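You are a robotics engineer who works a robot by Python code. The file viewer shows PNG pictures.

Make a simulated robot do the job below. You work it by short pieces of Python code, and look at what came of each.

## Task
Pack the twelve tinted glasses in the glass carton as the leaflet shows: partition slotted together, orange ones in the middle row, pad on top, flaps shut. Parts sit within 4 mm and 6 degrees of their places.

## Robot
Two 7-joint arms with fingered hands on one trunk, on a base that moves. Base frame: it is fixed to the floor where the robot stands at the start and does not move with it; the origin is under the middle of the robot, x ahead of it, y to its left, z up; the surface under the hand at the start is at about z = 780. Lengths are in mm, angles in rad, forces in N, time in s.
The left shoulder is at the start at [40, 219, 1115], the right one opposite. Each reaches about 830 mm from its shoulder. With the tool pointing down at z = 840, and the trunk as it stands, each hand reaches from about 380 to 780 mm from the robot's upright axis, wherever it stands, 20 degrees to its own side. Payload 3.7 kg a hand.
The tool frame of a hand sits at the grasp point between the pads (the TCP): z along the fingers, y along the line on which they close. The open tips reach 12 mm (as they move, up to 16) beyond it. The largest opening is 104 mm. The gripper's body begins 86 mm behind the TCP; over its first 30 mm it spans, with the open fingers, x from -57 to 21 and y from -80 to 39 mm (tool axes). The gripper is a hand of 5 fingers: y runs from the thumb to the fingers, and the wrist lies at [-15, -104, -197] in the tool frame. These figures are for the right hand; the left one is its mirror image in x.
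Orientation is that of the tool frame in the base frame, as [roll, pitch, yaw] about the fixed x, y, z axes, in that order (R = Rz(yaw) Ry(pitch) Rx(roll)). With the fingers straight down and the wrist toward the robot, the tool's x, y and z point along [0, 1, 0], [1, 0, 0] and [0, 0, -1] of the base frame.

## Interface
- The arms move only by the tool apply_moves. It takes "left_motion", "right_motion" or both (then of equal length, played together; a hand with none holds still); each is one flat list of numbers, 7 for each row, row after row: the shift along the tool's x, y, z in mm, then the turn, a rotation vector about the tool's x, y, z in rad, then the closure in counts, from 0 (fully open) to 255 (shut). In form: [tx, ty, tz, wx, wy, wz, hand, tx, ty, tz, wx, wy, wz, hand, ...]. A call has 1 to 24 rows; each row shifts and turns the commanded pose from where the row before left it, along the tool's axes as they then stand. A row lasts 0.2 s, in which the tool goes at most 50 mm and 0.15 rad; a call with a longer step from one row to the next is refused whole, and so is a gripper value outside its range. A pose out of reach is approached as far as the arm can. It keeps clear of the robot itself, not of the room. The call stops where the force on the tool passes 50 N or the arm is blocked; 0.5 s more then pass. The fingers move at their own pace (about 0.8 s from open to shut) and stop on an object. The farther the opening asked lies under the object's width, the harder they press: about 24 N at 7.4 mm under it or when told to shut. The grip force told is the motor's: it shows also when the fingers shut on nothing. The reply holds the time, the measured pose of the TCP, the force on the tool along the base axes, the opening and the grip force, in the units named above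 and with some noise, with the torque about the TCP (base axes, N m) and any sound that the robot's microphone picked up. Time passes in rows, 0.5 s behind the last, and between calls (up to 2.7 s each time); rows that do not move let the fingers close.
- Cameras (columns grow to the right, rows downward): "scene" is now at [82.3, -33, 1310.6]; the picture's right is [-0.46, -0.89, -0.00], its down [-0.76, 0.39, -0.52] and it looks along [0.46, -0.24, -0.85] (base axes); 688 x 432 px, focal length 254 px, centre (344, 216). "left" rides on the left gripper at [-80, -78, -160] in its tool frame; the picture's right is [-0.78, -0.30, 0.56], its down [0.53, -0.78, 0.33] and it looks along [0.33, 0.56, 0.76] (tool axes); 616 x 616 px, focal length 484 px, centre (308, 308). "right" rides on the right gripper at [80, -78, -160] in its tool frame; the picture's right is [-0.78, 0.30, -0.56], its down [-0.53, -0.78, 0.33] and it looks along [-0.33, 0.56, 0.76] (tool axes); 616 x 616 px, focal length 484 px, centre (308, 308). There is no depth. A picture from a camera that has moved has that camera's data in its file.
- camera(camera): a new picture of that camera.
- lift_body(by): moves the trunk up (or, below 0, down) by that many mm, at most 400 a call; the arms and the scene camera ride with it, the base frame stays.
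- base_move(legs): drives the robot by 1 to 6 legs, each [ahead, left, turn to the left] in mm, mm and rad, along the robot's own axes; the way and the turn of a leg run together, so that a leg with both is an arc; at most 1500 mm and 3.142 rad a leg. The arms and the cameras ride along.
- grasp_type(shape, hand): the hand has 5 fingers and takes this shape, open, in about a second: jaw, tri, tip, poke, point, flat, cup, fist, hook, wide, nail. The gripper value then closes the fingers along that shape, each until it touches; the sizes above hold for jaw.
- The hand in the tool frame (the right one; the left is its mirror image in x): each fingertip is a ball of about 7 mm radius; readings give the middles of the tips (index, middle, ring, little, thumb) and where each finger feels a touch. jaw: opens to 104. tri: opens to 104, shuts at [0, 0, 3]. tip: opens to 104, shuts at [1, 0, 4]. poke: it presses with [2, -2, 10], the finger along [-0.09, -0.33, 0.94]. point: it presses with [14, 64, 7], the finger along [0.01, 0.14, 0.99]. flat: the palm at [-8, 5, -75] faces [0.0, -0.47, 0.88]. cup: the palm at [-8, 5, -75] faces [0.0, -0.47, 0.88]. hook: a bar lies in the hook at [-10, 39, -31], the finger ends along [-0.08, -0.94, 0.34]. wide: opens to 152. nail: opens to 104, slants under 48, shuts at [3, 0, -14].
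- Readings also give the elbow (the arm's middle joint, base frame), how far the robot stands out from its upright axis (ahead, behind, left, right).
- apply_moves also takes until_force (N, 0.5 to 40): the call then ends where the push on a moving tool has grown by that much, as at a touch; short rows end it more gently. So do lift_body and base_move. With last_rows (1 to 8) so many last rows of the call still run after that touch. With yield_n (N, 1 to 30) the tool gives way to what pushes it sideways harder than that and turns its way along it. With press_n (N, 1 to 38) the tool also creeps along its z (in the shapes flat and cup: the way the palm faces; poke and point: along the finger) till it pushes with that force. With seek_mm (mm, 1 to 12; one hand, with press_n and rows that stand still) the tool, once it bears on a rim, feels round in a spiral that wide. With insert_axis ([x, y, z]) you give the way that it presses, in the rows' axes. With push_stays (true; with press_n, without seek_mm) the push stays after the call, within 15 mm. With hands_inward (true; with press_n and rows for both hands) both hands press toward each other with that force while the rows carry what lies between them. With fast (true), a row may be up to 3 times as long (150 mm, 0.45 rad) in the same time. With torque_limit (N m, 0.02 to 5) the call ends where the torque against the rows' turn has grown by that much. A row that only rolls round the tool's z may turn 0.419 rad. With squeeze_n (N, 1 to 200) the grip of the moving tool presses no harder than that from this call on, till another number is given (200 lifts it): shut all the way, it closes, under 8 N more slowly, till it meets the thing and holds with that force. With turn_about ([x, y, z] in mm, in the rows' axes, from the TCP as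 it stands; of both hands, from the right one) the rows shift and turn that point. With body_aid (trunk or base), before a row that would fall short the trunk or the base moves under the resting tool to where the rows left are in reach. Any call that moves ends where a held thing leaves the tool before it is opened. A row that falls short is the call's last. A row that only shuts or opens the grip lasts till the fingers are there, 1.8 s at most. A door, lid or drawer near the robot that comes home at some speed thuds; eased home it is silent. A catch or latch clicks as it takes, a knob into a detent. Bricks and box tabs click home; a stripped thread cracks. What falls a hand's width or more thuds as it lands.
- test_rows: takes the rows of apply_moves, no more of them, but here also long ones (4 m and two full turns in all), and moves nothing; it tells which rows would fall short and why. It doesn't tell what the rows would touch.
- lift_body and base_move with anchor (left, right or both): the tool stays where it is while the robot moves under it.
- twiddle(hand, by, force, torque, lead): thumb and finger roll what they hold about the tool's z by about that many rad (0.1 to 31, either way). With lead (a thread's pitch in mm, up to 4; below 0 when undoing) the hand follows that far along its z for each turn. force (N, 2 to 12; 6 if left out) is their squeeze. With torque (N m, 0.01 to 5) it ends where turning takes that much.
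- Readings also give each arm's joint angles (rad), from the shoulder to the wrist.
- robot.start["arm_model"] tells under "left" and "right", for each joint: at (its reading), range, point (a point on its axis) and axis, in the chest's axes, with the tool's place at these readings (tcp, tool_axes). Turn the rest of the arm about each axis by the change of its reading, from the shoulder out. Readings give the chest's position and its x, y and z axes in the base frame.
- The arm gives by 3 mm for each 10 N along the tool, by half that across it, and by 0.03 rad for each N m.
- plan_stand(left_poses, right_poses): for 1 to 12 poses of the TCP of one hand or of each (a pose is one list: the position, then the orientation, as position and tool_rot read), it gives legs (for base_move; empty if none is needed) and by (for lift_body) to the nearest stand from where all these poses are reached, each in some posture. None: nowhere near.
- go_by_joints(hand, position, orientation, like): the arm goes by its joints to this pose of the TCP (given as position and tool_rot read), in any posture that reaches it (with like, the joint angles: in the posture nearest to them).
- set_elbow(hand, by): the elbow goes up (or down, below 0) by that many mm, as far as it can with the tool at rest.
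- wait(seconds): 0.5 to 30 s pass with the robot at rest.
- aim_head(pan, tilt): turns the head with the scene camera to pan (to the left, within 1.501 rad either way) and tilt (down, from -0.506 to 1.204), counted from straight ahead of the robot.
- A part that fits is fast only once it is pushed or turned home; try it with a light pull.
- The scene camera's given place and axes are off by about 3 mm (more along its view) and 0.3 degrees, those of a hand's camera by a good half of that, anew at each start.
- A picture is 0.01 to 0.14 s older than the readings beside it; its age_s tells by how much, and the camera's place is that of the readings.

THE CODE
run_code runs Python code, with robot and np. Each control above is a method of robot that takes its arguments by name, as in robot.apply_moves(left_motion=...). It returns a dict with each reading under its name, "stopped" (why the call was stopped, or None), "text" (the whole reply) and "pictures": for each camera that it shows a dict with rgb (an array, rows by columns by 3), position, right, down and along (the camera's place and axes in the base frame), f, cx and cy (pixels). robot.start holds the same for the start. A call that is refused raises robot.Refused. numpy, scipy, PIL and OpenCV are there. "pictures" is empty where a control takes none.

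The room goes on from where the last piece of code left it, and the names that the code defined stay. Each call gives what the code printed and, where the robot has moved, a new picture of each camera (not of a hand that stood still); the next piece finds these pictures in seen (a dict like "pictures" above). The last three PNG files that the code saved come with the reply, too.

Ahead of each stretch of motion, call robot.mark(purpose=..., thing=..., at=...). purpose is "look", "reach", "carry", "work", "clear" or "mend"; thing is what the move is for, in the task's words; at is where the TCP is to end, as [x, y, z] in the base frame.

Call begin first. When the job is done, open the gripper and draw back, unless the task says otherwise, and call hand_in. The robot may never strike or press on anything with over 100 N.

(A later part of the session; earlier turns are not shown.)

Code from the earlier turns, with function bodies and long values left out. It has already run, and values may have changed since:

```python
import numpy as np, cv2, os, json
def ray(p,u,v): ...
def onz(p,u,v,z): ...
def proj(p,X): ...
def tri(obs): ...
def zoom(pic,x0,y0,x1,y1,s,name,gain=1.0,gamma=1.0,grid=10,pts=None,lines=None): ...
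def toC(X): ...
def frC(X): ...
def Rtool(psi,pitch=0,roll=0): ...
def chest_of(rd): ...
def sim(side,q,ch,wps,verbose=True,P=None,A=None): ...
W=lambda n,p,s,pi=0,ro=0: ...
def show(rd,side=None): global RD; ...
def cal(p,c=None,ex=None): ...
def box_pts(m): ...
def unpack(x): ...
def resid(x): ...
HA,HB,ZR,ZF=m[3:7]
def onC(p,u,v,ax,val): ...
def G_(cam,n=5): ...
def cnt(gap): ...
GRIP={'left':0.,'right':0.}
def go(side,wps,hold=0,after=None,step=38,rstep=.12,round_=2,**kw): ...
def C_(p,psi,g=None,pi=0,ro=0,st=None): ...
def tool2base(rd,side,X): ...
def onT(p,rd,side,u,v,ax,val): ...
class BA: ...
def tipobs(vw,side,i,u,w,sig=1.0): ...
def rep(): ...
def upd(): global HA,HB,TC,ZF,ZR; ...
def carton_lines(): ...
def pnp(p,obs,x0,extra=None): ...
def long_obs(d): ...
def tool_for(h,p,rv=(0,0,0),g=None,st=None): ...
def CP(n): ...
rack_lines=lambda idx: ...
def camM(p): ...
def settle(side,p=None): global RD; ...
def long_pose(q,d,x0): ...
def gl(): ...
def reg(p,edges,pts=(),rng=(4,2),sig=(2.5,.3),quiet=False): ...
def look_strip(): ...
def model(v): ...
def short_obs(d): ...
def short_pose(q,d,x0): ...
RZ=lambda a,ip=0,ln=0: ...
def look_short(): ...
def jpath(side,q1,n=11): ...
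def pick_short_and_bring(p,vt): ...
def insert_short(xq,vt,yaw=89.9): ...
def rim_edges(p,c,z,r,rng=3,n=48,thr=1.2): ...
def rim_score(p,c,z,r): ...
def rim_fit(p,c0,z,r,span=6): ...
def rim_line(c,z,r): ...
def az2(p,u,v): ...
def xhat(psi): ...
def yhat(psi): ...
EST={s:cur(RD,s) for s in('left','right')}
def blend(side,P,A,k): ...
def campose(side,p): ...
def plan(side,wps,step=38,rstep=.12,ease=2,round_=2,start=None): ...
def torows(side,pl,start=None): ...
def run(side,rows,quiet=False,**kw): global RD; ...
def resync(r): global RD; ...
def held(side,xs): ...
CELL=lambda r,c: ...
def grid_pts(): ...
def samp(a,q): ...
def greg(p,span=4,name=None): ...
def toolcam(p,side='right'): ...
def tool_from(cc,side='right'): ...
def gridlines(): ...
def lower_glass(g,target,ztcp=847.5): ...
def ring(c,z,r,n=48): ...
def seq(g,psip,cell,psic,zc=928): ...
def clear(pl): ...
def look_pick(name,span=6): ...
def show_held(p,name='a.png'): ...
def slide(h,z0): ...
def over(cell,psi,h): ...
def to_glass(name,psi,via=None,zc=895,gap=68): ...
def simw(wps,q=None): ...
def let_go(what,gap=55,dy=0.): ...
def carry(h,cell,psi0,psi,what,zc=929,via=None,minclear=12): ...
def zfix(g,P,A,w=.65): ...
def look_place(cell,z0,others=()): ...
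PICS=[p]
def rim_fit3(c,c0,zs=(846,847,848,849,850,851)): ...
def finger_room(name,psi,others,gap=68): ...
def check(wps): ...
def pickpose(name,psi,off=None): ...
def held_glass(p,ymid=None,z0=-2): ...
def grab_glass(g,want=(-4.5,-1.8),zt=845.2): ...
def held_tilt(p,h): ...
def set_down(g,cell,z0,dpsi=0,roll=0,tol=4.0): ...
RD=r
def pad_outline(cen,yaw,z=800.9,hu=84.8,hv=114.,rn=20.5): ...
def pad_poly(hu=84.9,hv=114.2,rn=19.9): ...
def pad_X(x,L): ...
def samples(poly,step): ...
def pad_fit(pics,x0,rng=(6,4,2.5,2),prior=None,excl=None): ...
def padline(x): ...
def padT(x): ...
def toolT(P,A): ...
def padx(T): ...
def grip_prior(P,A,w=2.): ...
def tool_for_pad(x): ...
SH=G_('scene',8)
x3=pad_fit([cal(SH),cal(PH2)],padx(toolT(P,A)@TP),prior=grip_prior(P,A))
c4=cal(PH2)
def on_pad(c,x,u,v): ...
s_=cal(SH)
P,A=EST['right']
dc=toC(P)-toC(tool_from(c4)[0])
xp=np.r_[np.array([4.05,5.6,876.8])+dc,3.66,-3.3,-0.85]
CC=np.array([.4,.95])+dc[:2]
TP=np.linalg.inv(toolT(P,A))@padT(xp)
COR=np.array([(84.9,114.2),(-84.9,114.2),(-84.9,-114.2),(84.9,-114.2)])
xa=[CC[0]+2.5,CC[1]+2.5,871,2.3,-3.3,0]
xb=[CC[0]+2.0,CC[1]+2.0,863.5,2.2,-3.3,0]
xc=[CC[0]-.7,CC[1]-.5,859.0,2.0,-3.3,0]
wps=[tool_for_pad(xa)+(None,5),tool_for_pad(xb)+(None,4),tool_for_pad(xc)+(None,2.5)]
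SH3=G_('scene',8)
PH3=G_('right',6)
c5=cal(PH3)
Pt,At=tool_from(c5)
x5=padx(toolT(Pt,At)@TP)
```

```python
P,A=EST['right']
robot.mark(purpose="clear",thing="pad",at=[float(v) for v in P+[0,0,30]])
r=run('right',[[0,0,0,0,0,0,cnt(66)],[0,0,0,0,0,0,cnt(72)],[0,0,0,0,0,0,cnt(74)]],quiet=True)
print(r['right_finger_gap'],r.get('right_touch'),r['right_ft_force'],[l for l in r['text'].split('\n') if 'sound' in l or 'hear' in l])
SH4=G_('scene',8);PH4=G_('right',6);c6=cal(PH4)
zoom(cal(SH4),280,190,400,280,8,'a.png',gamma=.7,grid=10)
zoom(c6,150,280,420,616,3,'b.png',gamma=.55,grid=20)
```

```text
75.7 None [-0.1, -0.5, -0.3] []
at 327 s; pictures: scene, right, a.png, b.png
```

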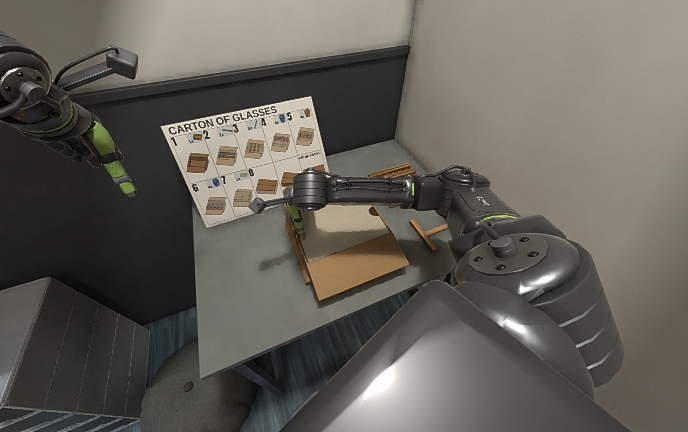

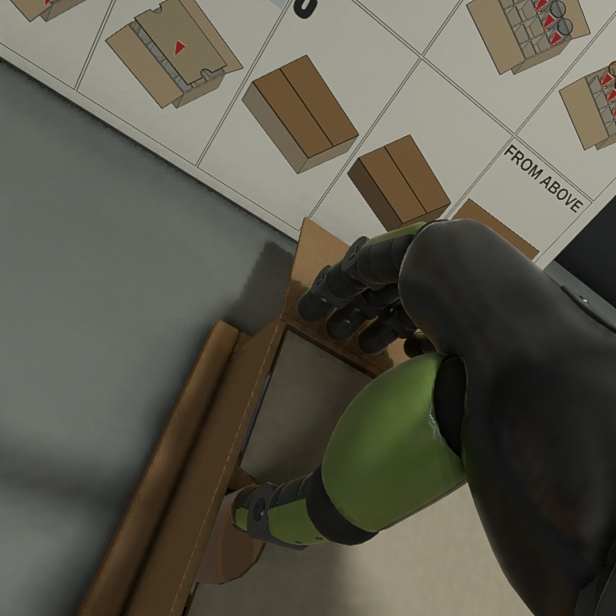

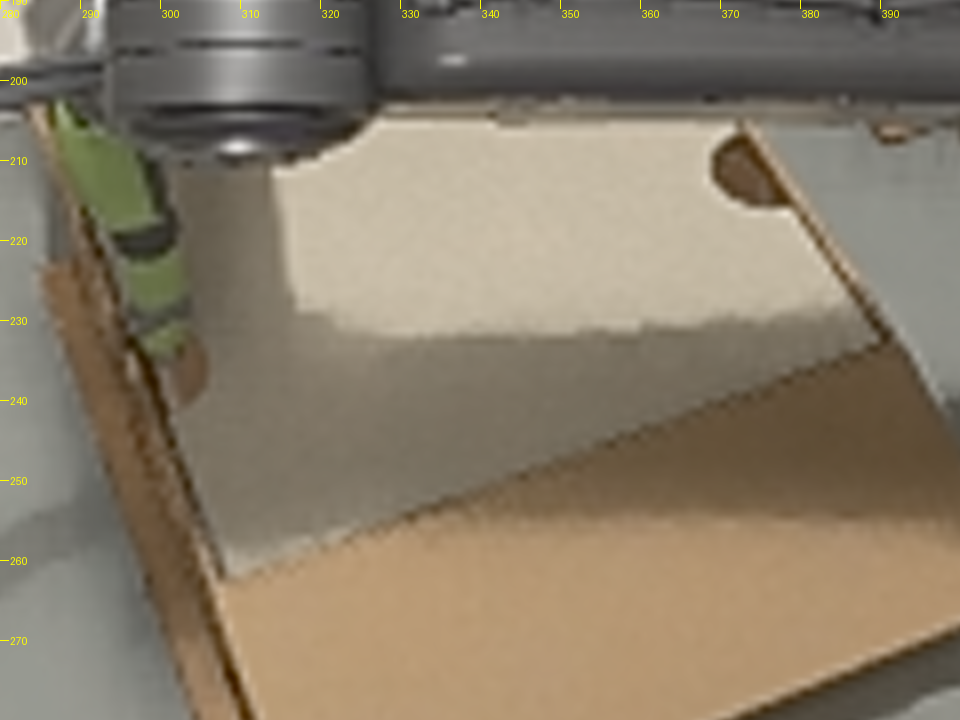

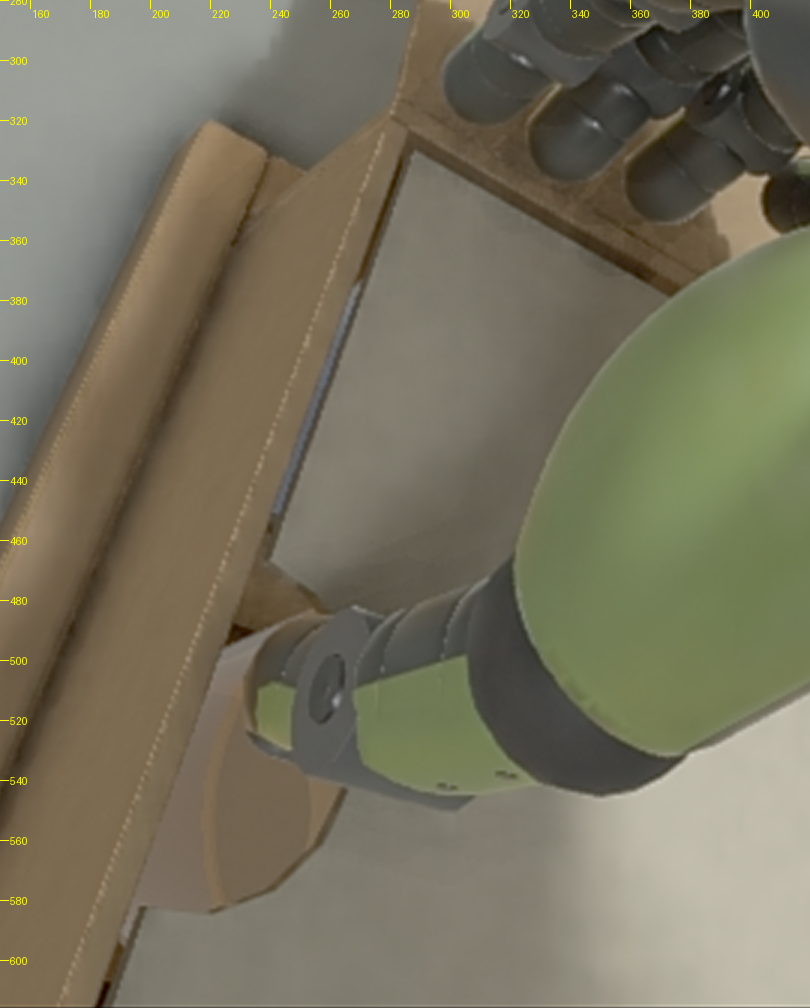

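```python
def flap_pt(c,u,v,side):
    best=None
    for an in np.arange(-35,5,.25):
        for vv in (119.,120.):
            X=frC([side*(88.3+88*np.cos(np.radians(an)))+.4,vv,855.2+88*np.sin(np.radians(an))]);e=np.linalg.norm(proj(c,X)-[u,v])
            if best is None or e<best[0]: best=(round(e,1),an,vv)
    return best
X,res=tri([(c6,304,216.5),(c4,288.7,246),(cal(PICS[12]),330,141)]);print('far flap left corner',toC(X).round(1),res)
X,res=tri([(cal(PICS[0]),217,158),(cal(PICS[8]),287,180),(cal(PICS[10]),247,208),(cal(SH),270+297/6,170+786/6)]);print('near flap left corner',toC(X).round(1),res)
PF=-28
def arc(side,R=66,a0=-42,a1=168,v=105,n=8):
    return [np.array([side*(88.5+R*np.cos(np.radians(a))),v,855+R*np.sin(np.radians(a))]) for a in np.linspace(a0,a1,n)]
q=np.array(RD['right_joint angles'])
for psi,pf in ((85,-28),(75,-28),(85,-20)):
    wl=[W('up',[52,106,895],5,0,2),W('side',[125,145,880],psi,pf),W('down',[137,142,812],psi,pf)]+[W('far%d'%i,b,psi,pf) for i,b in enumerate(arc(1,n=5))]+[W('up',[20,110,890],psi,pf),W('side',[-130,145,870],psi,pf),W('down',[-137,142,812],psi,pf)]+[W('near%d'%i,b,psi,pf) for i,b in enumerate(arc(-1,n=5))]
    print(psi,pf);sim('right',q,chest_of(RD),wl)
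```

```text
far flap left corner [182.1 119.5 826.9] [array([1.1, 0.1]), array([ 0., -1.]), array([-1. ,  0.3])]
near flap left corner [-174.9  121.9  830.7] [array([-1.5, -1.7]), array([-0.7,  0.8]), array([-1. , -0.8]), array([-1. , -0.3])]
85 -28
up         [ 0.87  0.93 -1.    1.97  0.62 -1.4   1.16] elb [-168. -192. 1061.] vmin -192 err 0.0 marg 0.54
side       [ 1.27  0.44 -1.18  0.9   1.31 -1.48 -0.76] elb [ -92.  -36. 1104.] vmin -190 err 0.0 marg 0.53
down       [ 1.2   0.34 -1.2   0.66  1.29 -1.34 -0.91] elb [ -98.   -6. 1081.] vmin -31 err 0.0 marg 0.56
far0       [ 1.18  0.44 -1.19  0.75  1.31 -1.35 -0.93] elb [-100.  -39. 1078.] vmin -39 err 0.0 marg 0.66
far1       [ 1.28  0.43 -1.17  0.71  1.32 -1.45 -0.94] elb [ -91.  -33. 1107.] vmin -38 err 0.0 marg 0.56
far2       [ 1.29  0.58 -1.16  1.06  1.34 -1.55 -0.74] elb [ -95.  -78. 1114.] vmin -78 err 0.0 marg 0.45
far3       [ 1.21  0.71 -1.15  1.42  1.36 -1.57 -0.53] elb [-111. -121. 1104.] vmin -121 err 0.0 marg 0.44
far4       [ 1.1   0.77 -1.17  1.56  1.31 -1.48 -0.44] elb [-125. -139. 1083.] vmin -139 err 0.0 marg 0.47
up         [ 1.14  0.76 -1.16  1.59  1.33 -1.53 -0.41] elb [-122. -138. 1090.] vmin -138 err 0.0 marg 0.48
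side       [ 1.01  0.78 -1.23  2.11  1.18 -1.54  0.07] elb [-138. -147. 1063.] vmin -151 err 0.0 marg 0.40
down       [ 0.9   0.78 -1.3   2.06  1.05 -1.43  0.05] elb [-152. -151. 1040.] vmin -151 err 0.0 marg 0.42
near0      [ 0.87  0.9  -1.29  2.12  1.07 -1.38 -0.  ] elb [-167. -185. 1053.] vmin -185 err 0.0 marg 0.40
near1      [ 0.96  0.93 -1.23  2.25  1.17 -1.5   0.08] elb [-159. -188. 1072.] vmin -188 err 0.0 marg 0.26
near2      [ 1.07  0.92 -1.16  2.17  1.33 -1.58  0.01] elb [-147. -183. 1093.] vmin -187 err 0.0 marg 0.28
near3      [ 1.11  0.88 -1.15  1.96  1.35 -1.57 -0.17] elb [-138. -171. 1096.] vmin -180 err 0.0 marg 0.41
near4      [ 1.06  0.84 -1.18  1.77  1.29 -1.48 -0.3 ] elb [-137. -160. 1081.] vmin -168 err 0.0 marg 0.46
75 -28
up         [ 0.87  0.93 -1.    1.97  0.62 -1.4   1.16] elb [-168. -192. 1061.] vmin -192 err 0.0 marg 0.54
side       [ 1.26  0.45 -1.17  0.91  1.28 -1.47 -0.59] elb [ -93.  -38. 1102.] vmin -189 err 0.0 marg 0.54
down       [ 1.19  0.35 -1.18  0.67  1.26 -1.33 -0.73] elb [ -98.   -9. 1079.] vmin -33 err 0.0 marg 0.57
far0       [ 1.17  0.45 -1.17  0.76  1.27 -1.34 -0.75] elb [-101.  -41. 1076.] vmin -41 err 0.0 marg 0.67
far1       [ 1.27  0.44 -1.16  0.72  1.29 -1.43 -0.77] elb [ -91.  -35. 1105.] vmin -40 err 0.0 marg 0.57
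far2       [ 1.28  0.58 -1.14  1.07  1.31 -1.55 -0.57] elb [ -96.  -80. 1112.] vmin -80 err 0.0 marg 0.46
far3       [ 1.2   0.72 -1.13  1.42  1.32 -1.57 -0.36] elb [-112. -122. 1102.] vmin -122 err 0.0 marg 0.44
far4       [ 1.09  0.77 -1.15  1.57  1.27 -1.48 -0.27] elb [-127. -141. 1080.] vmin -141 err 0.0 marg 0.47
up         [ 1.12  0.77 -1.14  1.6   1.29 -1.53 -0.24] elb [-124. -139. 1088.] vmin -140 err 0.0 marg 0.48
side       [ 0.99  0.79 -1.21  2.12  1.15 -1.56  0.24] elb [-140. -149. 1060.] vmin -153 err 0.0 marg 0.40
down       [ 0.88  0.79 -1.28  2.06  1.02 -1.44  0.21] elb [-154. -153. 1038.] vmin -153 err 0.0 marg 0.41
near0      [ 0.85  0.91 -1.27  2.12  1.03 -1.39  0.16] elb [-170. -188. 1051.] vmin -188 err 0.0 marg 0.39
near1      [ 0.94  0.93 -1.21  2.26  1.15 -1.51  0.25] elb [-162. -190. 1070.] vmin -190 err 0.0 marg 0.26
near2      [ 1.06  0.93 -1.14  2.18  1.3  -1.59  0.17] elb [-149. -185. 1091.] vmin -189 err 0.0 marg 0.28
near3      [ 1.1   0.89 -1.13  1.96  1.32 -1.58 -0.  ] elb [-140. -173. 1094.] vmin -182 err 0.0 marg 0.41
near4      [ 1.05  0.84 -1.16  1.78  1.26 -1.48 -0.13] elb [-139. -162. 1078.] vmin -170 err 0.0 marg 0.46
85 -20
up         [ 0.87  0.93 -1.    1.97  0.62 -1.4   1.16] elb [-168. -192. 1061.] vmin -192 err 0.0 marg 0.54
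side       [ 1.23  0.53 -1.13  0.99  1.39 -1.4  -0.79] elb [ -97.  -63. 1096.] vmin -191 err 0.0 marg 0.57
down       [ 1.16  0.43 -1.15  0.76  1.38 -1.28 -0.94] elb [-102.  -37. 1073.] vmin -58 err 0.0 marg 0.64
far0       [ 1.13  0.52 -1.13  0.82  1.4  -1.29 -0.97] elb [-106.  -65. 1072.] vmin -65 err 0.0 marg 0.72
far1       [ 1.24  0.52 -1.12  0.79  1.42 -1.39 -0.97] elb [ -96.  -60. 1099.] vmin -64 err 0.0 marg 0.62
far2       [ 1.24  0.65 -1.11  1.12  1.43 -1.47 -0.77] elb [-103. -102. 1108.] vmin -102 err 0.0 marg 0.54
far3       [ 1.17  0.79 -1.1   1.46  1.43 -1.46 -0.57] elb [-122. -144. 1100.] vmin -144 err 0.0 marg 0.54
far4       [ 1.05  0.84 -1.13  1.61  1.38 -1.36 -0.5 ] elb [-138. -163. 1081.] vmin -163 err 0.0 marg 0.58
up         [ 1.09  0.84 -1.11  1.64  1.39 -1.4  -0.46] elb [-135. -162. 1088.] vmin -162 err 0.0 marg 0.60
side       [ 0.95  0.88 -1.19  2.17  1.18 -1.39  0.03] elb [-154. -177. 1066.] vmin -179 err 0.0 marg 0.34
down       [ 0.84  0.88 -1.26  2.11  1.05 -1.27 -0.  ] elb [-168. -180. 1044.] vmin -180 err 0.0 marg 0.36
near0      [ 0.81  1.01 -1.25  2.16  1.08 -1.21 -0.06] elb [-185. -213. 1061.] vmin -213 err 0.0 marg 0.36
near1      [ 0.9   1.04 -1.19  2.3   1.18 -1.33  0.02] elb [-180. -218. 1080.] vmin -218 err 0.0 marg 0.22
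near2      [ 1.02  1.03 -1.12  2.22  1.35 -1.42 -0.05] elb [-167. -212. 1098.] vmin -216 err 0.0 marg 0.24
near3      [ 1.06  0.98 -1.1   2.    1.4  -1.42 -0.22] elb [-155. -198. 1099.] vmin -208 err 0.0 marg 0.37
near4      [ 1.01  0.92 -1.14  1.82  1.35 -1.34 -0.36] elb [-152. -185. 1082.] vmin -194 err 0.0 marg 0.57
at 327 s; pictures: none, as the robot has not moved
```

```python
x7=pad_fit([cal(SH4),c6],[0,0.5,852,0,0,0],rng=(3,2,1.5))
for z in (851,852,853.5):
    pts={nm:toC(onz(c6,150+a/3,280+b/3,z))[:2] for nm,(a,b) in dict(FL=(413,152),Fe=(672,296),nf=(271,560),nn=(146,906),L=(108,1005)).items()}
    print(z,{k:v.round(1).tolist() for k,v in pts.items()},'half %.1f'%np.linalg.norm(pts['FL']-(pts['nn']+pts['nf'])/2))
for nm,(a,b) in dict(corner=(407,131),F=(683,287),L=(96,1005)).items(): print('carton',nm,toC(onz(c6,150+a/3,280+b/3,ZR)).round(1))
zoom(cal(SH4),340,195,400,245,16,'a.png',gamma=.7,grid=10,lines=padline(np.array([.5,.3,852,0,0,0])))
zoom(c6,270,300,400,400,7,'b.png',gamma=.5,grid=10)
```

```text
pad [  1.05  -0.51 851.57  -0.11   1.41   0.13] n [160, 22] med res 0.26
   corners FL,NL,NR,FR [[85.7, 113.9, 849.3], [-84.1, 113.5, 853.4], [-83.5, -114.9, 853.9], [86.2, -114.5, 849.7]]
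851 {'FL': [86.6, 114.1], 'Fe': [87.7, 62.5], 'nf': [20.9, 113.9], 'nn': [-19.8, 114.3], 'L': [-29.7, 114.6]} half 86.1
852 {'FL': [85.9, 114.5], 'Fe': [87.0, 63.2], 'nf': [20.5, 114.3], 'nn': [-19.9, 114.6], 'L': [-29.7, 115.0]} half 85.6
853.5 {'FL': [84.9, 115.0], 'Fe': [86.0, 64.1], 'nf': [20.1, 114.8], 'nn': [-20.0, 115.2], 'L': [-29.7, 115.5]} half 84.9
carton corner [ 86.6 117.6 855.2]
carton F [ 87.5  63.5 855.2]
carton L [-30.1 117.4 855.2]
at 327 s; pictures: a.png, b.png
```

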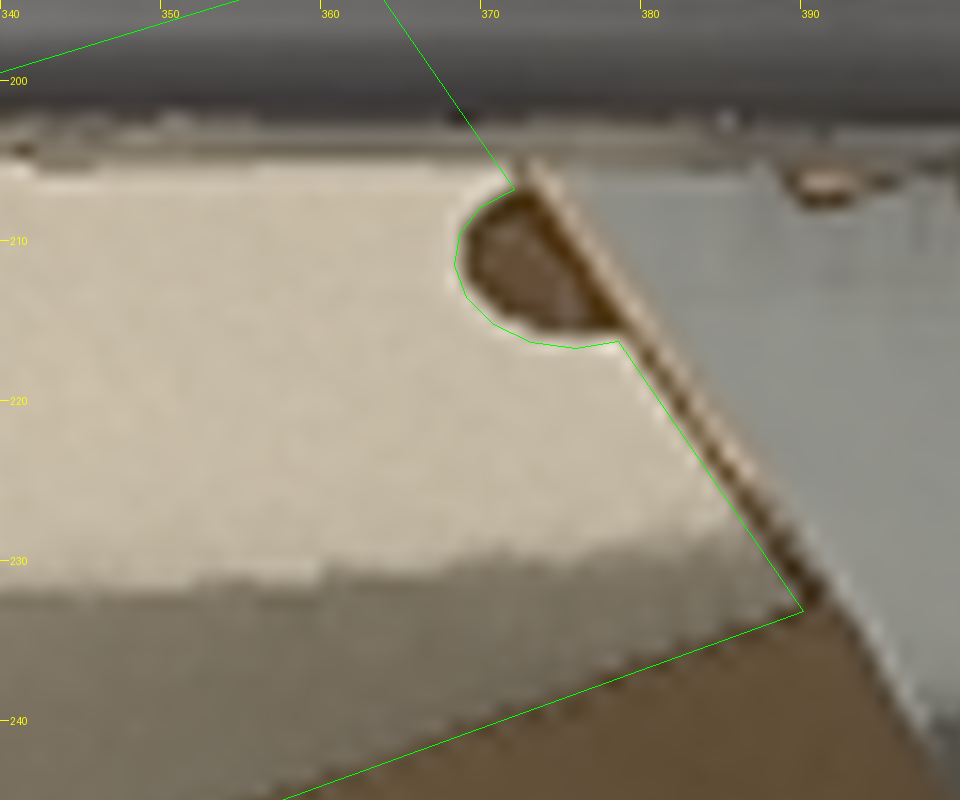

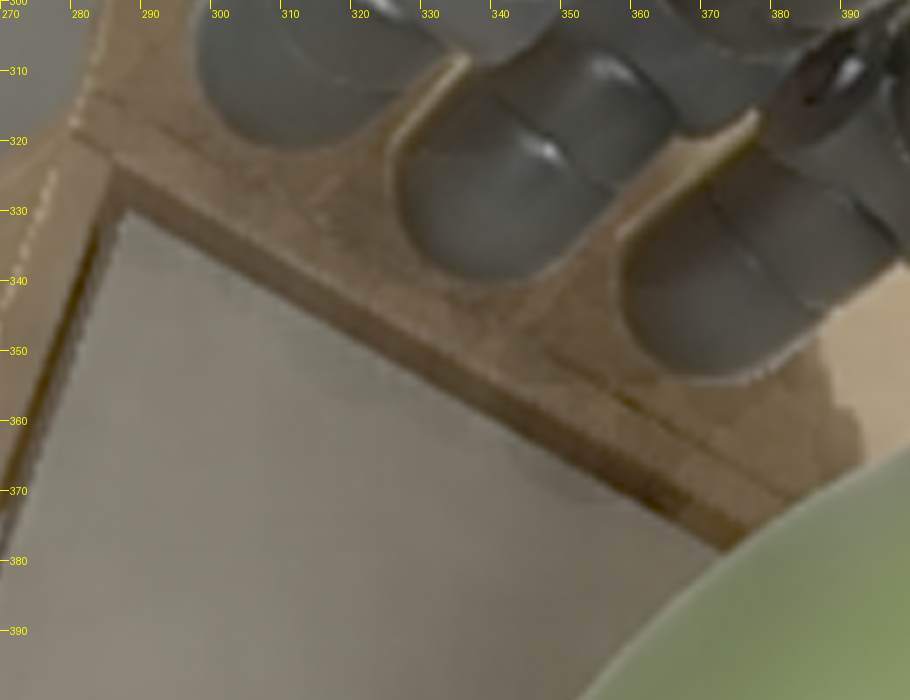

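```python
P,A=EST['right'];PF=-30;PS=85
wps=[(P+[0,0,26],A,None,14),C_([90,135,905],35,None,-8,1),C_([133,148,872],PS,None,PF)]
print(clear(plan('right',wps)));simw(wps);check(wps)
robot.mark(purpose="reach",thing="far flap",at=[float(v) for v in frC([137,105,812])])
r=go('right',wps,quiet=True)
r=robot.grasp_type(shape='poke',hand='right');GRIP['right']=0.;show(r,'right')
PK=G_('right',5);SK=G_('scene',6)
zoom(cal(PK),0,100,516,616,1.9,'a.png',gamma=.65,grid=20,lines=carton_lines()[:1])
zoom(cal(SK),240,130,420,310,5,'b.png',gamma=.75,grid=20)
```

```text
leaflet 57 backwall 216 rightwall 443
0          [ 0.83  0.91 -0.99  2.    0.52 -1.43  1.3 ] elb [-171. -191. 1053.] vmin -191 err 0.0 marg 0.51
1          [ 1.05  0.82 -1.03  1.61  1.05 -1.24  0.41] elb [-136. -157. 1078.] vmin -190 err 0.0 marg 0.54
2          [ 1.28  0.38 -1.2   0.79  1.29 -1.47 -0.81] elb [ -90.  -15. 1106.] vmin -149 err 0.0 marg 0.53
18 every row is in reach
t 332.6 stopped: None stance [-504.22  182.86   18.37   69.9 ] out [680.0, 328.0, 346.0, 393.0]
  right C [131.7 148.9 871.2] psi 85.0 z [-0.04 -0.5  -0.87] F [ 0.1 -0.4  0.5] T [-0.01  0.01 -0.02] gap 0.2 ff 0.0 poke
    q [1.269, 0.375, -1.164, 0.801, 1.253, -1.491, -0.799] elb [ -94.  -15. 1100.]
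    tips [[1.5, 3.0, 4.8], [-9.5, -3.1, -40.8], [-24.9, -7.2, -52.7], [-38.9, -8.9, -53.9], [10.5, -0.2, -40.0]]
at 333 s; pictures: scene, right, a.png, b.png
```

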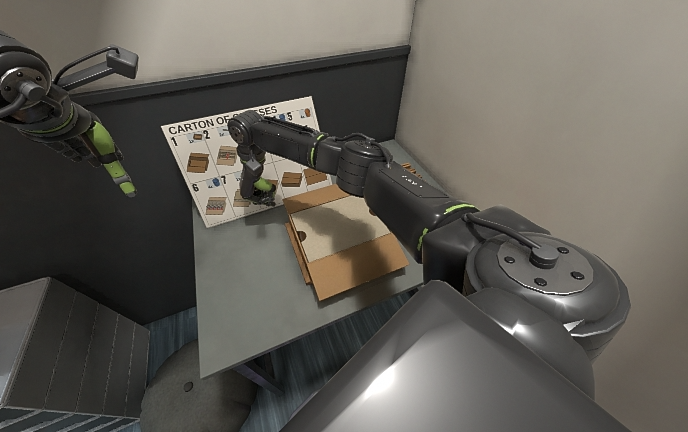

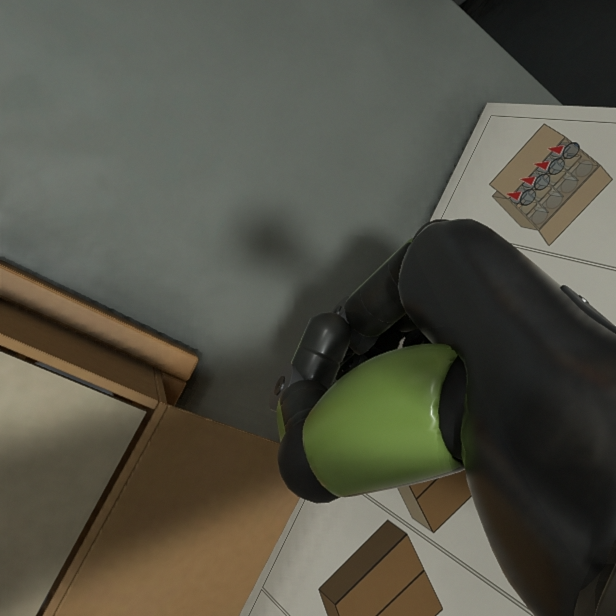

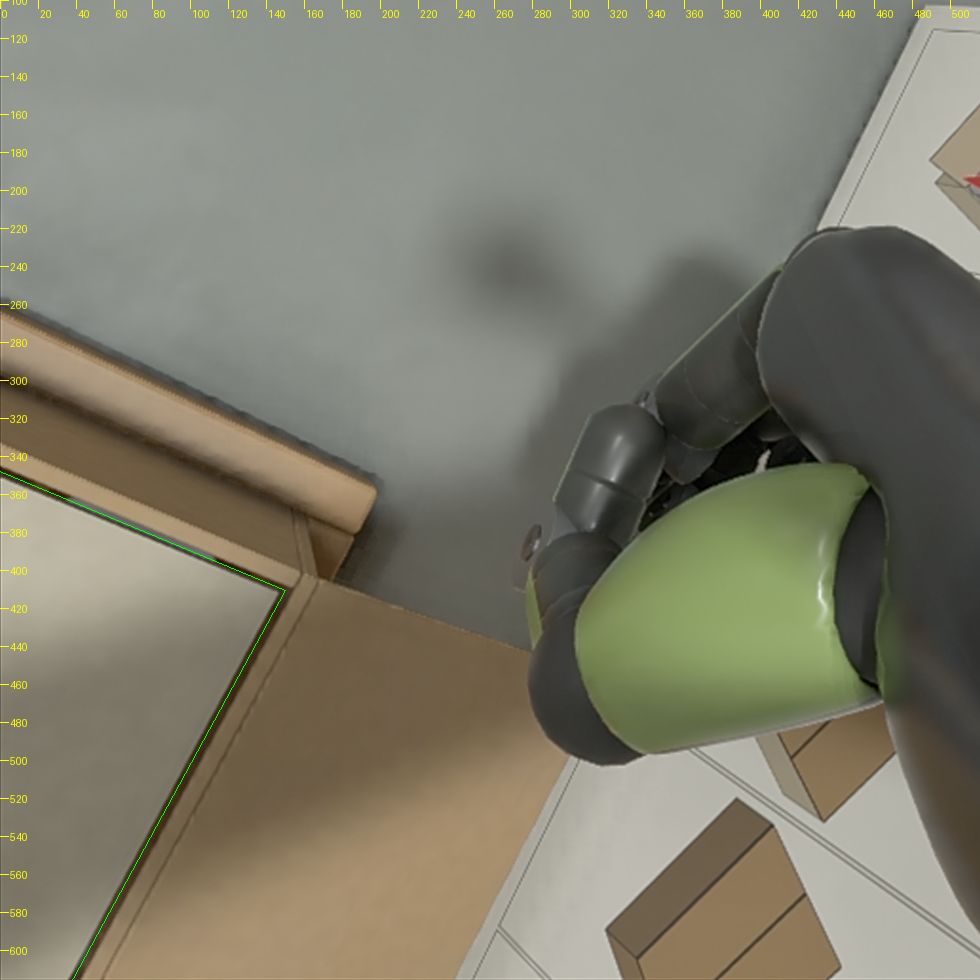

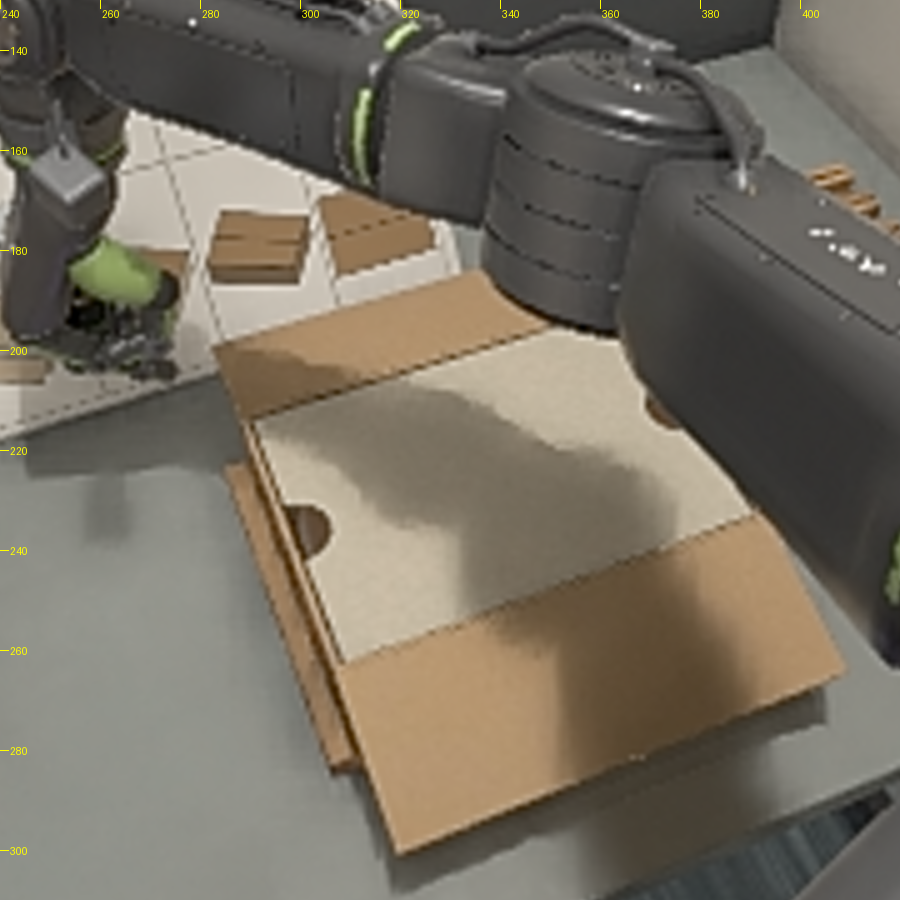

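```python
AF=Rtool(PS,PF);TIP=np.array([1.6,2.0,4.2])
def B_(b,st=None):
    w=(frC(b)-AF@TIP,AF,None);return w if st is None else w+(st,)
def arcp(side,a,R,v=106,u0=88.8): return [side*(u0+R*np.cos(np.radians(a)))+.8,v,855.2+R*np.sin(np.radians(a))]
wps=[B_([145,140,816],22),B_([145,125,811],12),B_([145,106,811],10)]
print(clear(plan('right',wps)));check(wps)
r=go('right',wps,round_=1,quiet=True);print(toC(r['right_position']),r['right_ft_force'],r.get('right_touch'))
if np.linalg.norm(r['right_ft_force'])>3: raise RuntimeError('touch')
robot.mark(purpose="work",thing="far flap",at=[float(v) for v in B_(arcp(1,171,66))[0]])
wps=[B_(arcp(1,a,R),12) for a,R in((-25,70),(-10,69),(5,68),(20,67),(35,66))]
r=go('right',wps,round_=1,hold=2)
PK=G_('right',4);SK=G_('scene',5)
zoom(cal(SK),240,130,420,310,5,'b.png',gamma=.75,grid=20,lines=carton_lines()[:1])
```

```text
leaflet 21 backwall 202 rightwall 498
8 every row is in reach
[147.15 105.68 817.9 ] [0.2, 0.0, 0.3] [[1.6, 2.3, -24.3], [-8.0, 3.1, -22.8], None, None, None]
t 337.8 stopped: None stance [-502.34  183.16   18.38   70.4 ] out [678.0, 328.0, 347.0, 418.0]
  right C [145.8 106.  897.3] psi 84.7 z [-0.04 -0.5  -0.86] F [-0.   3.4 -2.1] T [-0.17 -0.09 -0.07] gap 0.2 ff 0.1 poke
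    q [1.311, 0.471, -1.171, 0.836, 1.299, -1.529, -0.85] elb [ -92.  -46. 1117.]
    tips [[1.6, 0.5, 3.3], [-9.7, -3.7, -47.3], [-24.8, -7.2, -54.6], [-37.4, -8.1, -60.6], [6.1, -3.3, -41.1]]
  >> left_mean force: [0.01, -0.16, -0.16]
  >> right_mean force: [-0.15, 3.15, -2.47]
  >> right_touch: [[8.1, 2.6, -17.3], -, -, -, [-3.2, -18.1, -24.2]]
  >> right joints allow a turn about the tool's z of: [2.618, -0.175]
    est [145.3 106.2 897.7]
at 338 s; pictures: scene, right, b.png
```

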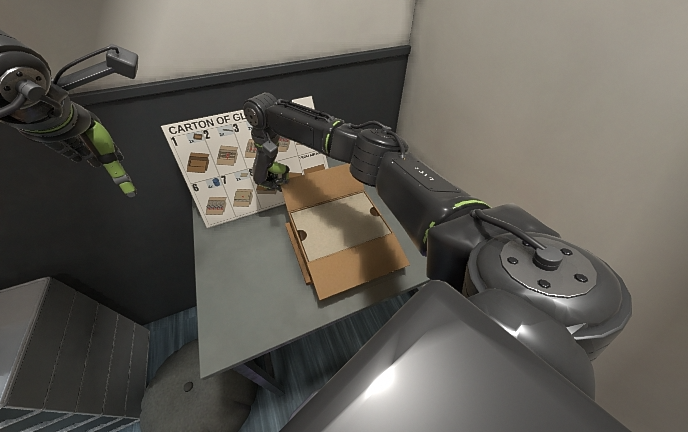

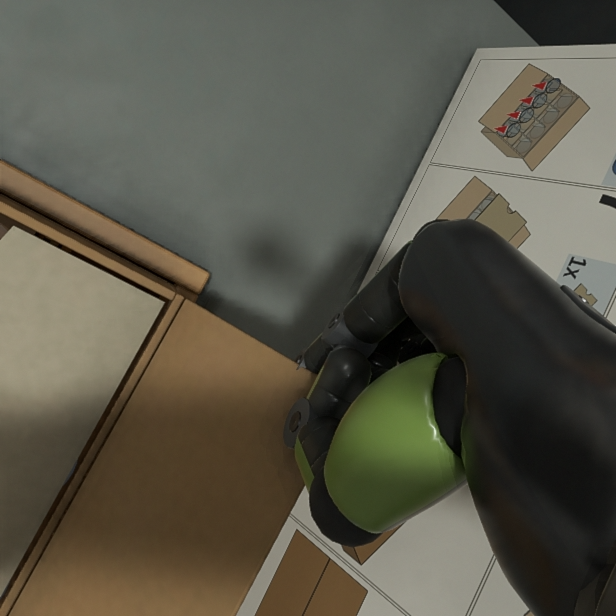

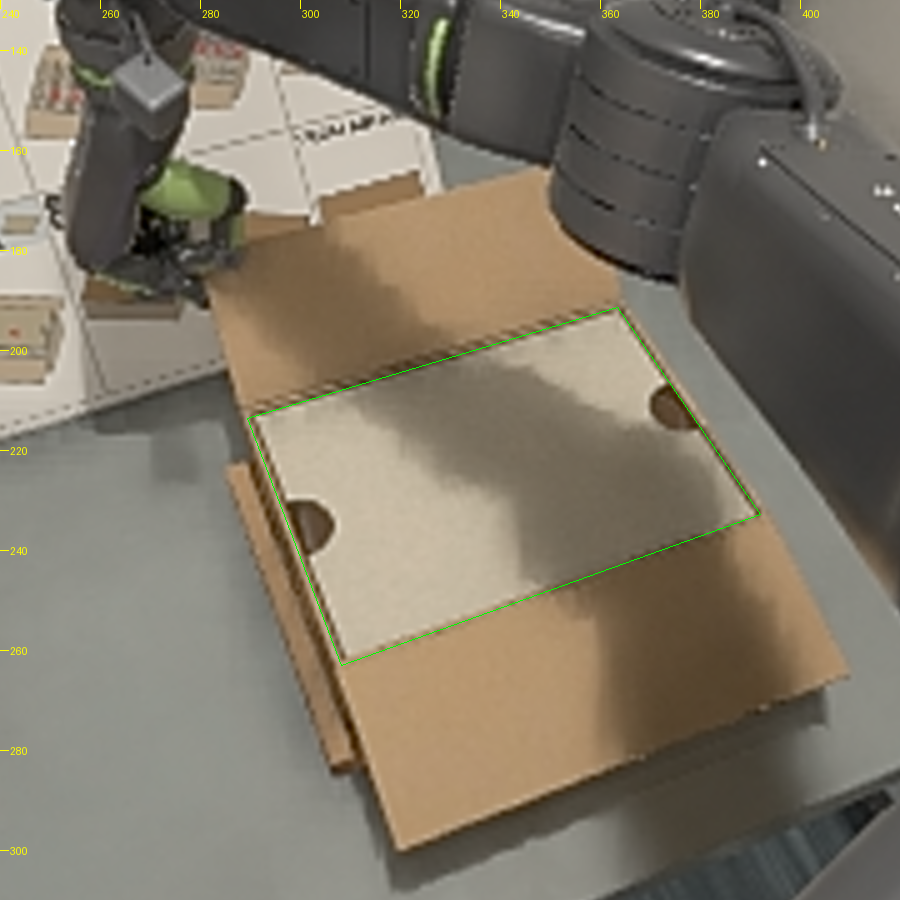

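```python
wps=[B_(arcp(1,a,R),14) for a,R in((45,71.5),(60,72),(75,73),(90,73),(105,73),(120,72))]
r=go('right',wps,round_=1,hold=2)
PK=G_('right',4);SK=G_('scene',5)
zoom(cal(SK),240,130,420,310,5,'b.png',gamma=.75,grid=20,lines=carton_lines()[:1])
```

```text
t 340.8 stopped: None stance [-503.09  182.12   18.37   68.8 ] out [662.0, 329.0, 346.0, 488.0]
  right C [ 55.1 106.  922. ] psi 85.1 z [-0.04 -0.5  -0.87] F [0.4 0.7 0. ] T [-0.01  0.02 -0.02] gap 0.2 ff 0.1 poke
    q [1.237, 0.702, -1.155, 1.44, 1.347, -1.616, -0.492] elb [-109. -119. 1109.]
    tips [[1.6, 0.5, 3.3], [-9.7, -3.7, -47.3], [-24.8, -7.2, -54.6], [-37.4, -8.1, -60.6], [6.0, -4.5, -41.4]]
  >> left_mean force: [-0.1, 0.12, 0.04]
  >> right_mean force: [-0.06, 0.0, 0.43]
  >> right joints allow a turn about the tool's z of: [3.142, -1.222]
    est [ 55.2 106.2 922.1]
at 341 s; pictures: scene, right, b.png
```

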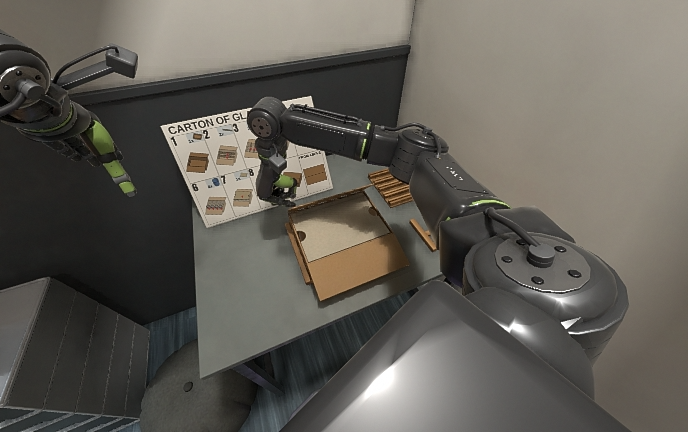

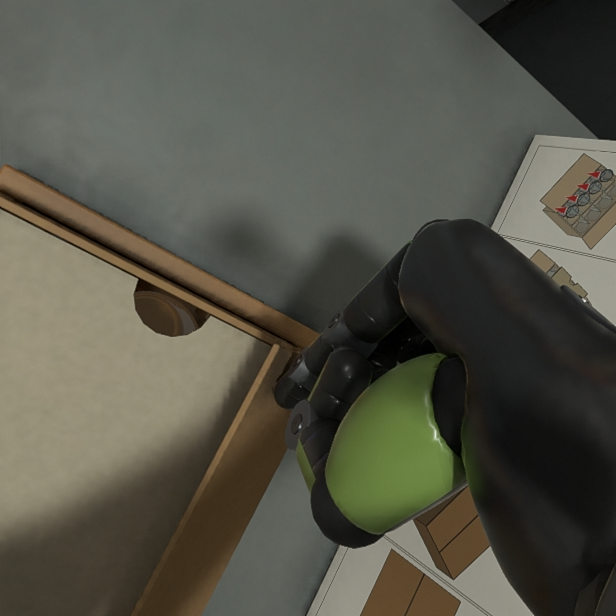

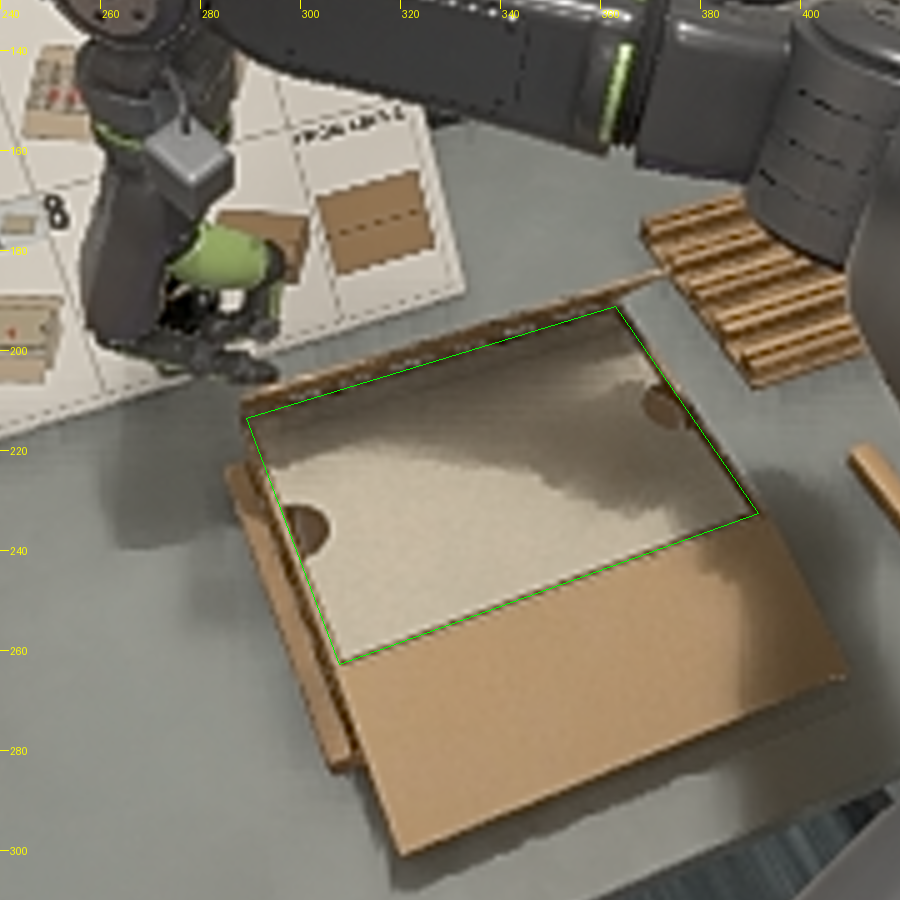

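```python
wps=[B_(arcp(1,a,R),14) for a,R in((135,71),(150,70),(162,69))]
r=go('right',wps,round_=1,quiet=True)
r=go('right',[B_([22.5,106,859],4)],round_=1,until_force=4)
PK=G_('right',4);SK=G_('scene',5)
print('ball',toC(np.array(r['right_position'])+AF@np.array(r['right_fingertips'][0])).round(1))
zoom(cal(SK),240,130,420,310,5,'b.png',gamma=.75,grid=20)
```

```text
t 344.3 stopped: stopped in row 6 (right hand): the force on the tool changed by as much as was asked; the commanded pose now lies on the row's line, as far along as the tool got stance [-504.62  182.18   18.37   69.6 ] out [662.0, 329.0, 346.0, 496.0]
  right C [ 22.6 107.6 868. ] psi 85.0 z [-0.04 -0.5  -0.87] F [ 0.4 -0.5  4.3] T [-0.03  0.05 -0.04] gap 0.2 ff 0.0 poke
    q [1.114, 0.738, -1.18, 1.548, 1.283, -1.517, -0.428] elb [-124. -131. 1081.]
    tips [[3.0, -2.2, 2.4], [-9.7, -3.7, -47.3], [-24.8, -7.2, -54.6], [-37.4, -8.1, -60.6], [6.0, -2.9, -42.0]]
  >> right_touch: [[4.6, 0.9, 8.9], -, -, -, -]
  >> right joints allow a turn about the tool's z of: [3.316, -1.571]
  >> heard: thud
  >> stopped in row 6 (right hand): the force on the tool changed by as much as was asked; the commanded pose now lies on the row's line, as far along as the tool got
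    est [ 22.6 107.6 868. ]
ball [ 19.3 104.8 867. ]
at 344 s; pictures: scene, right, b.png
```

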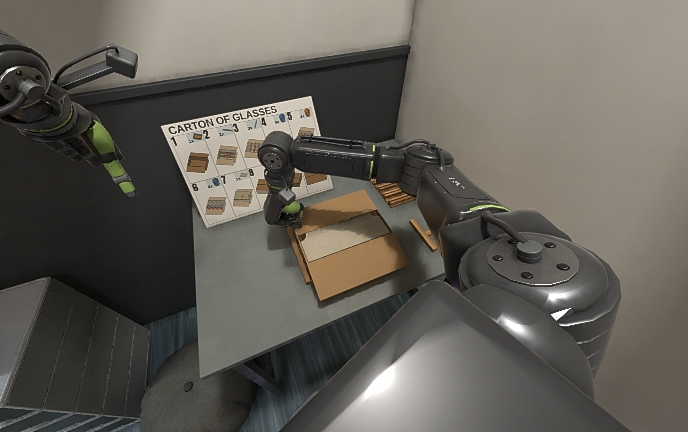

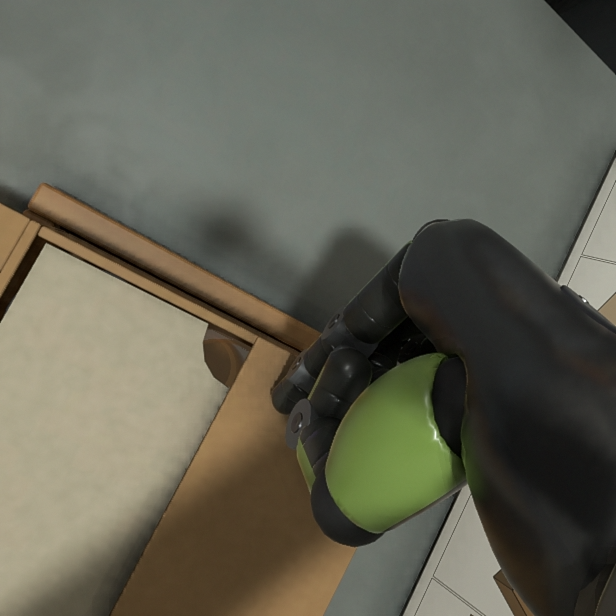

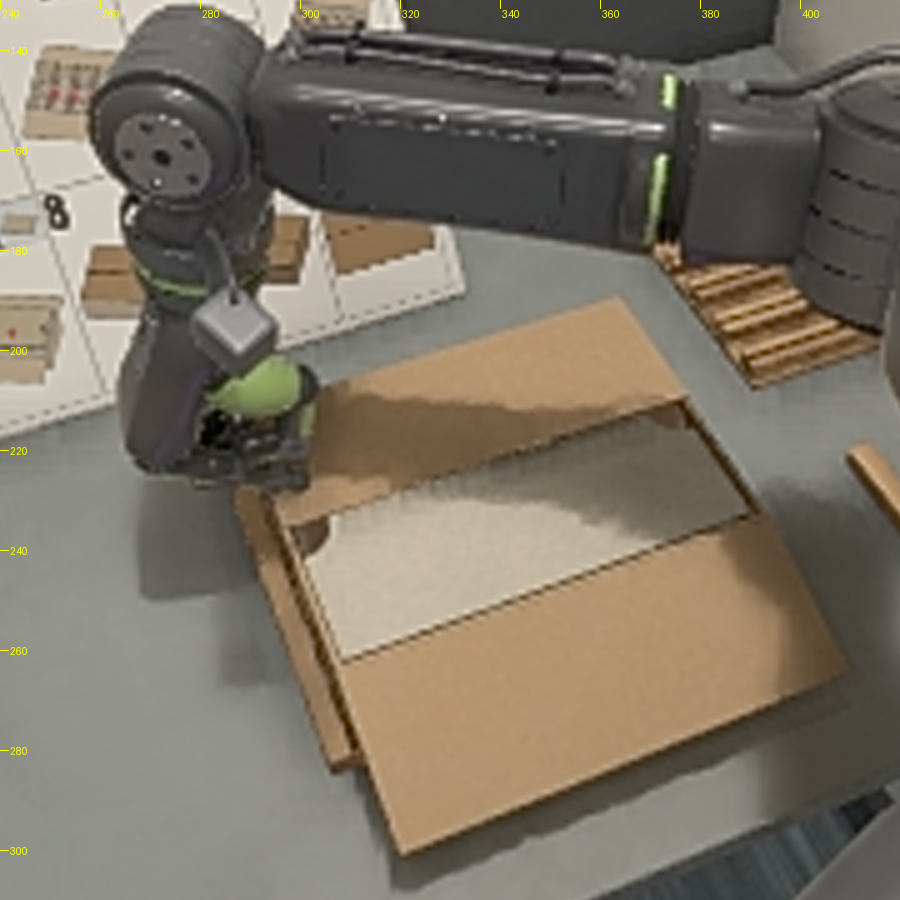

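```python
P,A=EST['right'];EST['right']=(P,A)
wps=[B_([18,108,882],12),B_([-110,138,875]),B_([-146,138,822],22),B_([-146,126,815],12),B_([-146,110,815],9)]
simw(wps);check(wps)
robot.mark(purpose="reach",thing="near flap",at=[float(v) for v in B_([-146,110,815])[0]])
r=go('right',wps,round_=1)
PK=G_('right',4);SK=G_('scene',5)
zoom(cal(SK),240,160,420,330,5,'b.png',gamma=.75,grid=20)
```

```text
0          [ 1.14  0.75 -1.17  1.58  1.31 -1.55 -0.41] elb [-121. -132. 1088.] vmin -132 err 0.0 marg 0.45
1          [ 1.04  0.77 -1.21  2.04  1.23 -1.59  0.01] elb [-134. -144. 1069.] vmin -145 err 0.0 marg 0.42
2          [ 0.92  0.77 -1.29  2.09  1.07 -1.5   0.08] elb [-149. -148. 1043.] vmin -148 err 0.0 marg 0.42
3          [ 0.9   0.81 -1.3   2.1   1.06 -1.48  0.06] elb [-155. -159. 1044.] vmin -159 err 0.0 marg 0.41
4          [ 0.89  0.87 -1.29  2.13  1.07 -1.46  0.04] elb [-161. -175. 1050.] vmin -175 err 0.0 marg 0.38
13 every row is in reach
t 347.1 stopped: None stance [-503.59  183.36   18.39   69.5 ] out [663.0, 329.0, 346.0, 517.0]
  right C [-144.3  110.5  816.8] psi 85.0 z [-0.04 -0.5  -0.87] F [-0.7  2.5  0.6] T [-0.04  0.01  0.05] gap 0.2 ff 0.3 poke
    q [0.871, 0.86, -1.271, 2.133, 1.059, -1.468, 0.033] elb [-162. -174. 1047.]
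    tips [[2.0, 1.1, 3.2], [-9.7, -3.7, -47.3], [-24.8, -7.2, -54.6], [-37.4, -8.1, -60.6], [6.0, -2.9, -42.0]]
  >> right_touch: [-, [-9.9, -1.9, -27.4], [-28.7, -4.4, -32.1], -, -]
  >> right joints allow a turn about the tool's z of: [2.443, -3.316]
    est [-144.4  110.2  819.6]
at 347 s; pictures: scene, right, b.png
```

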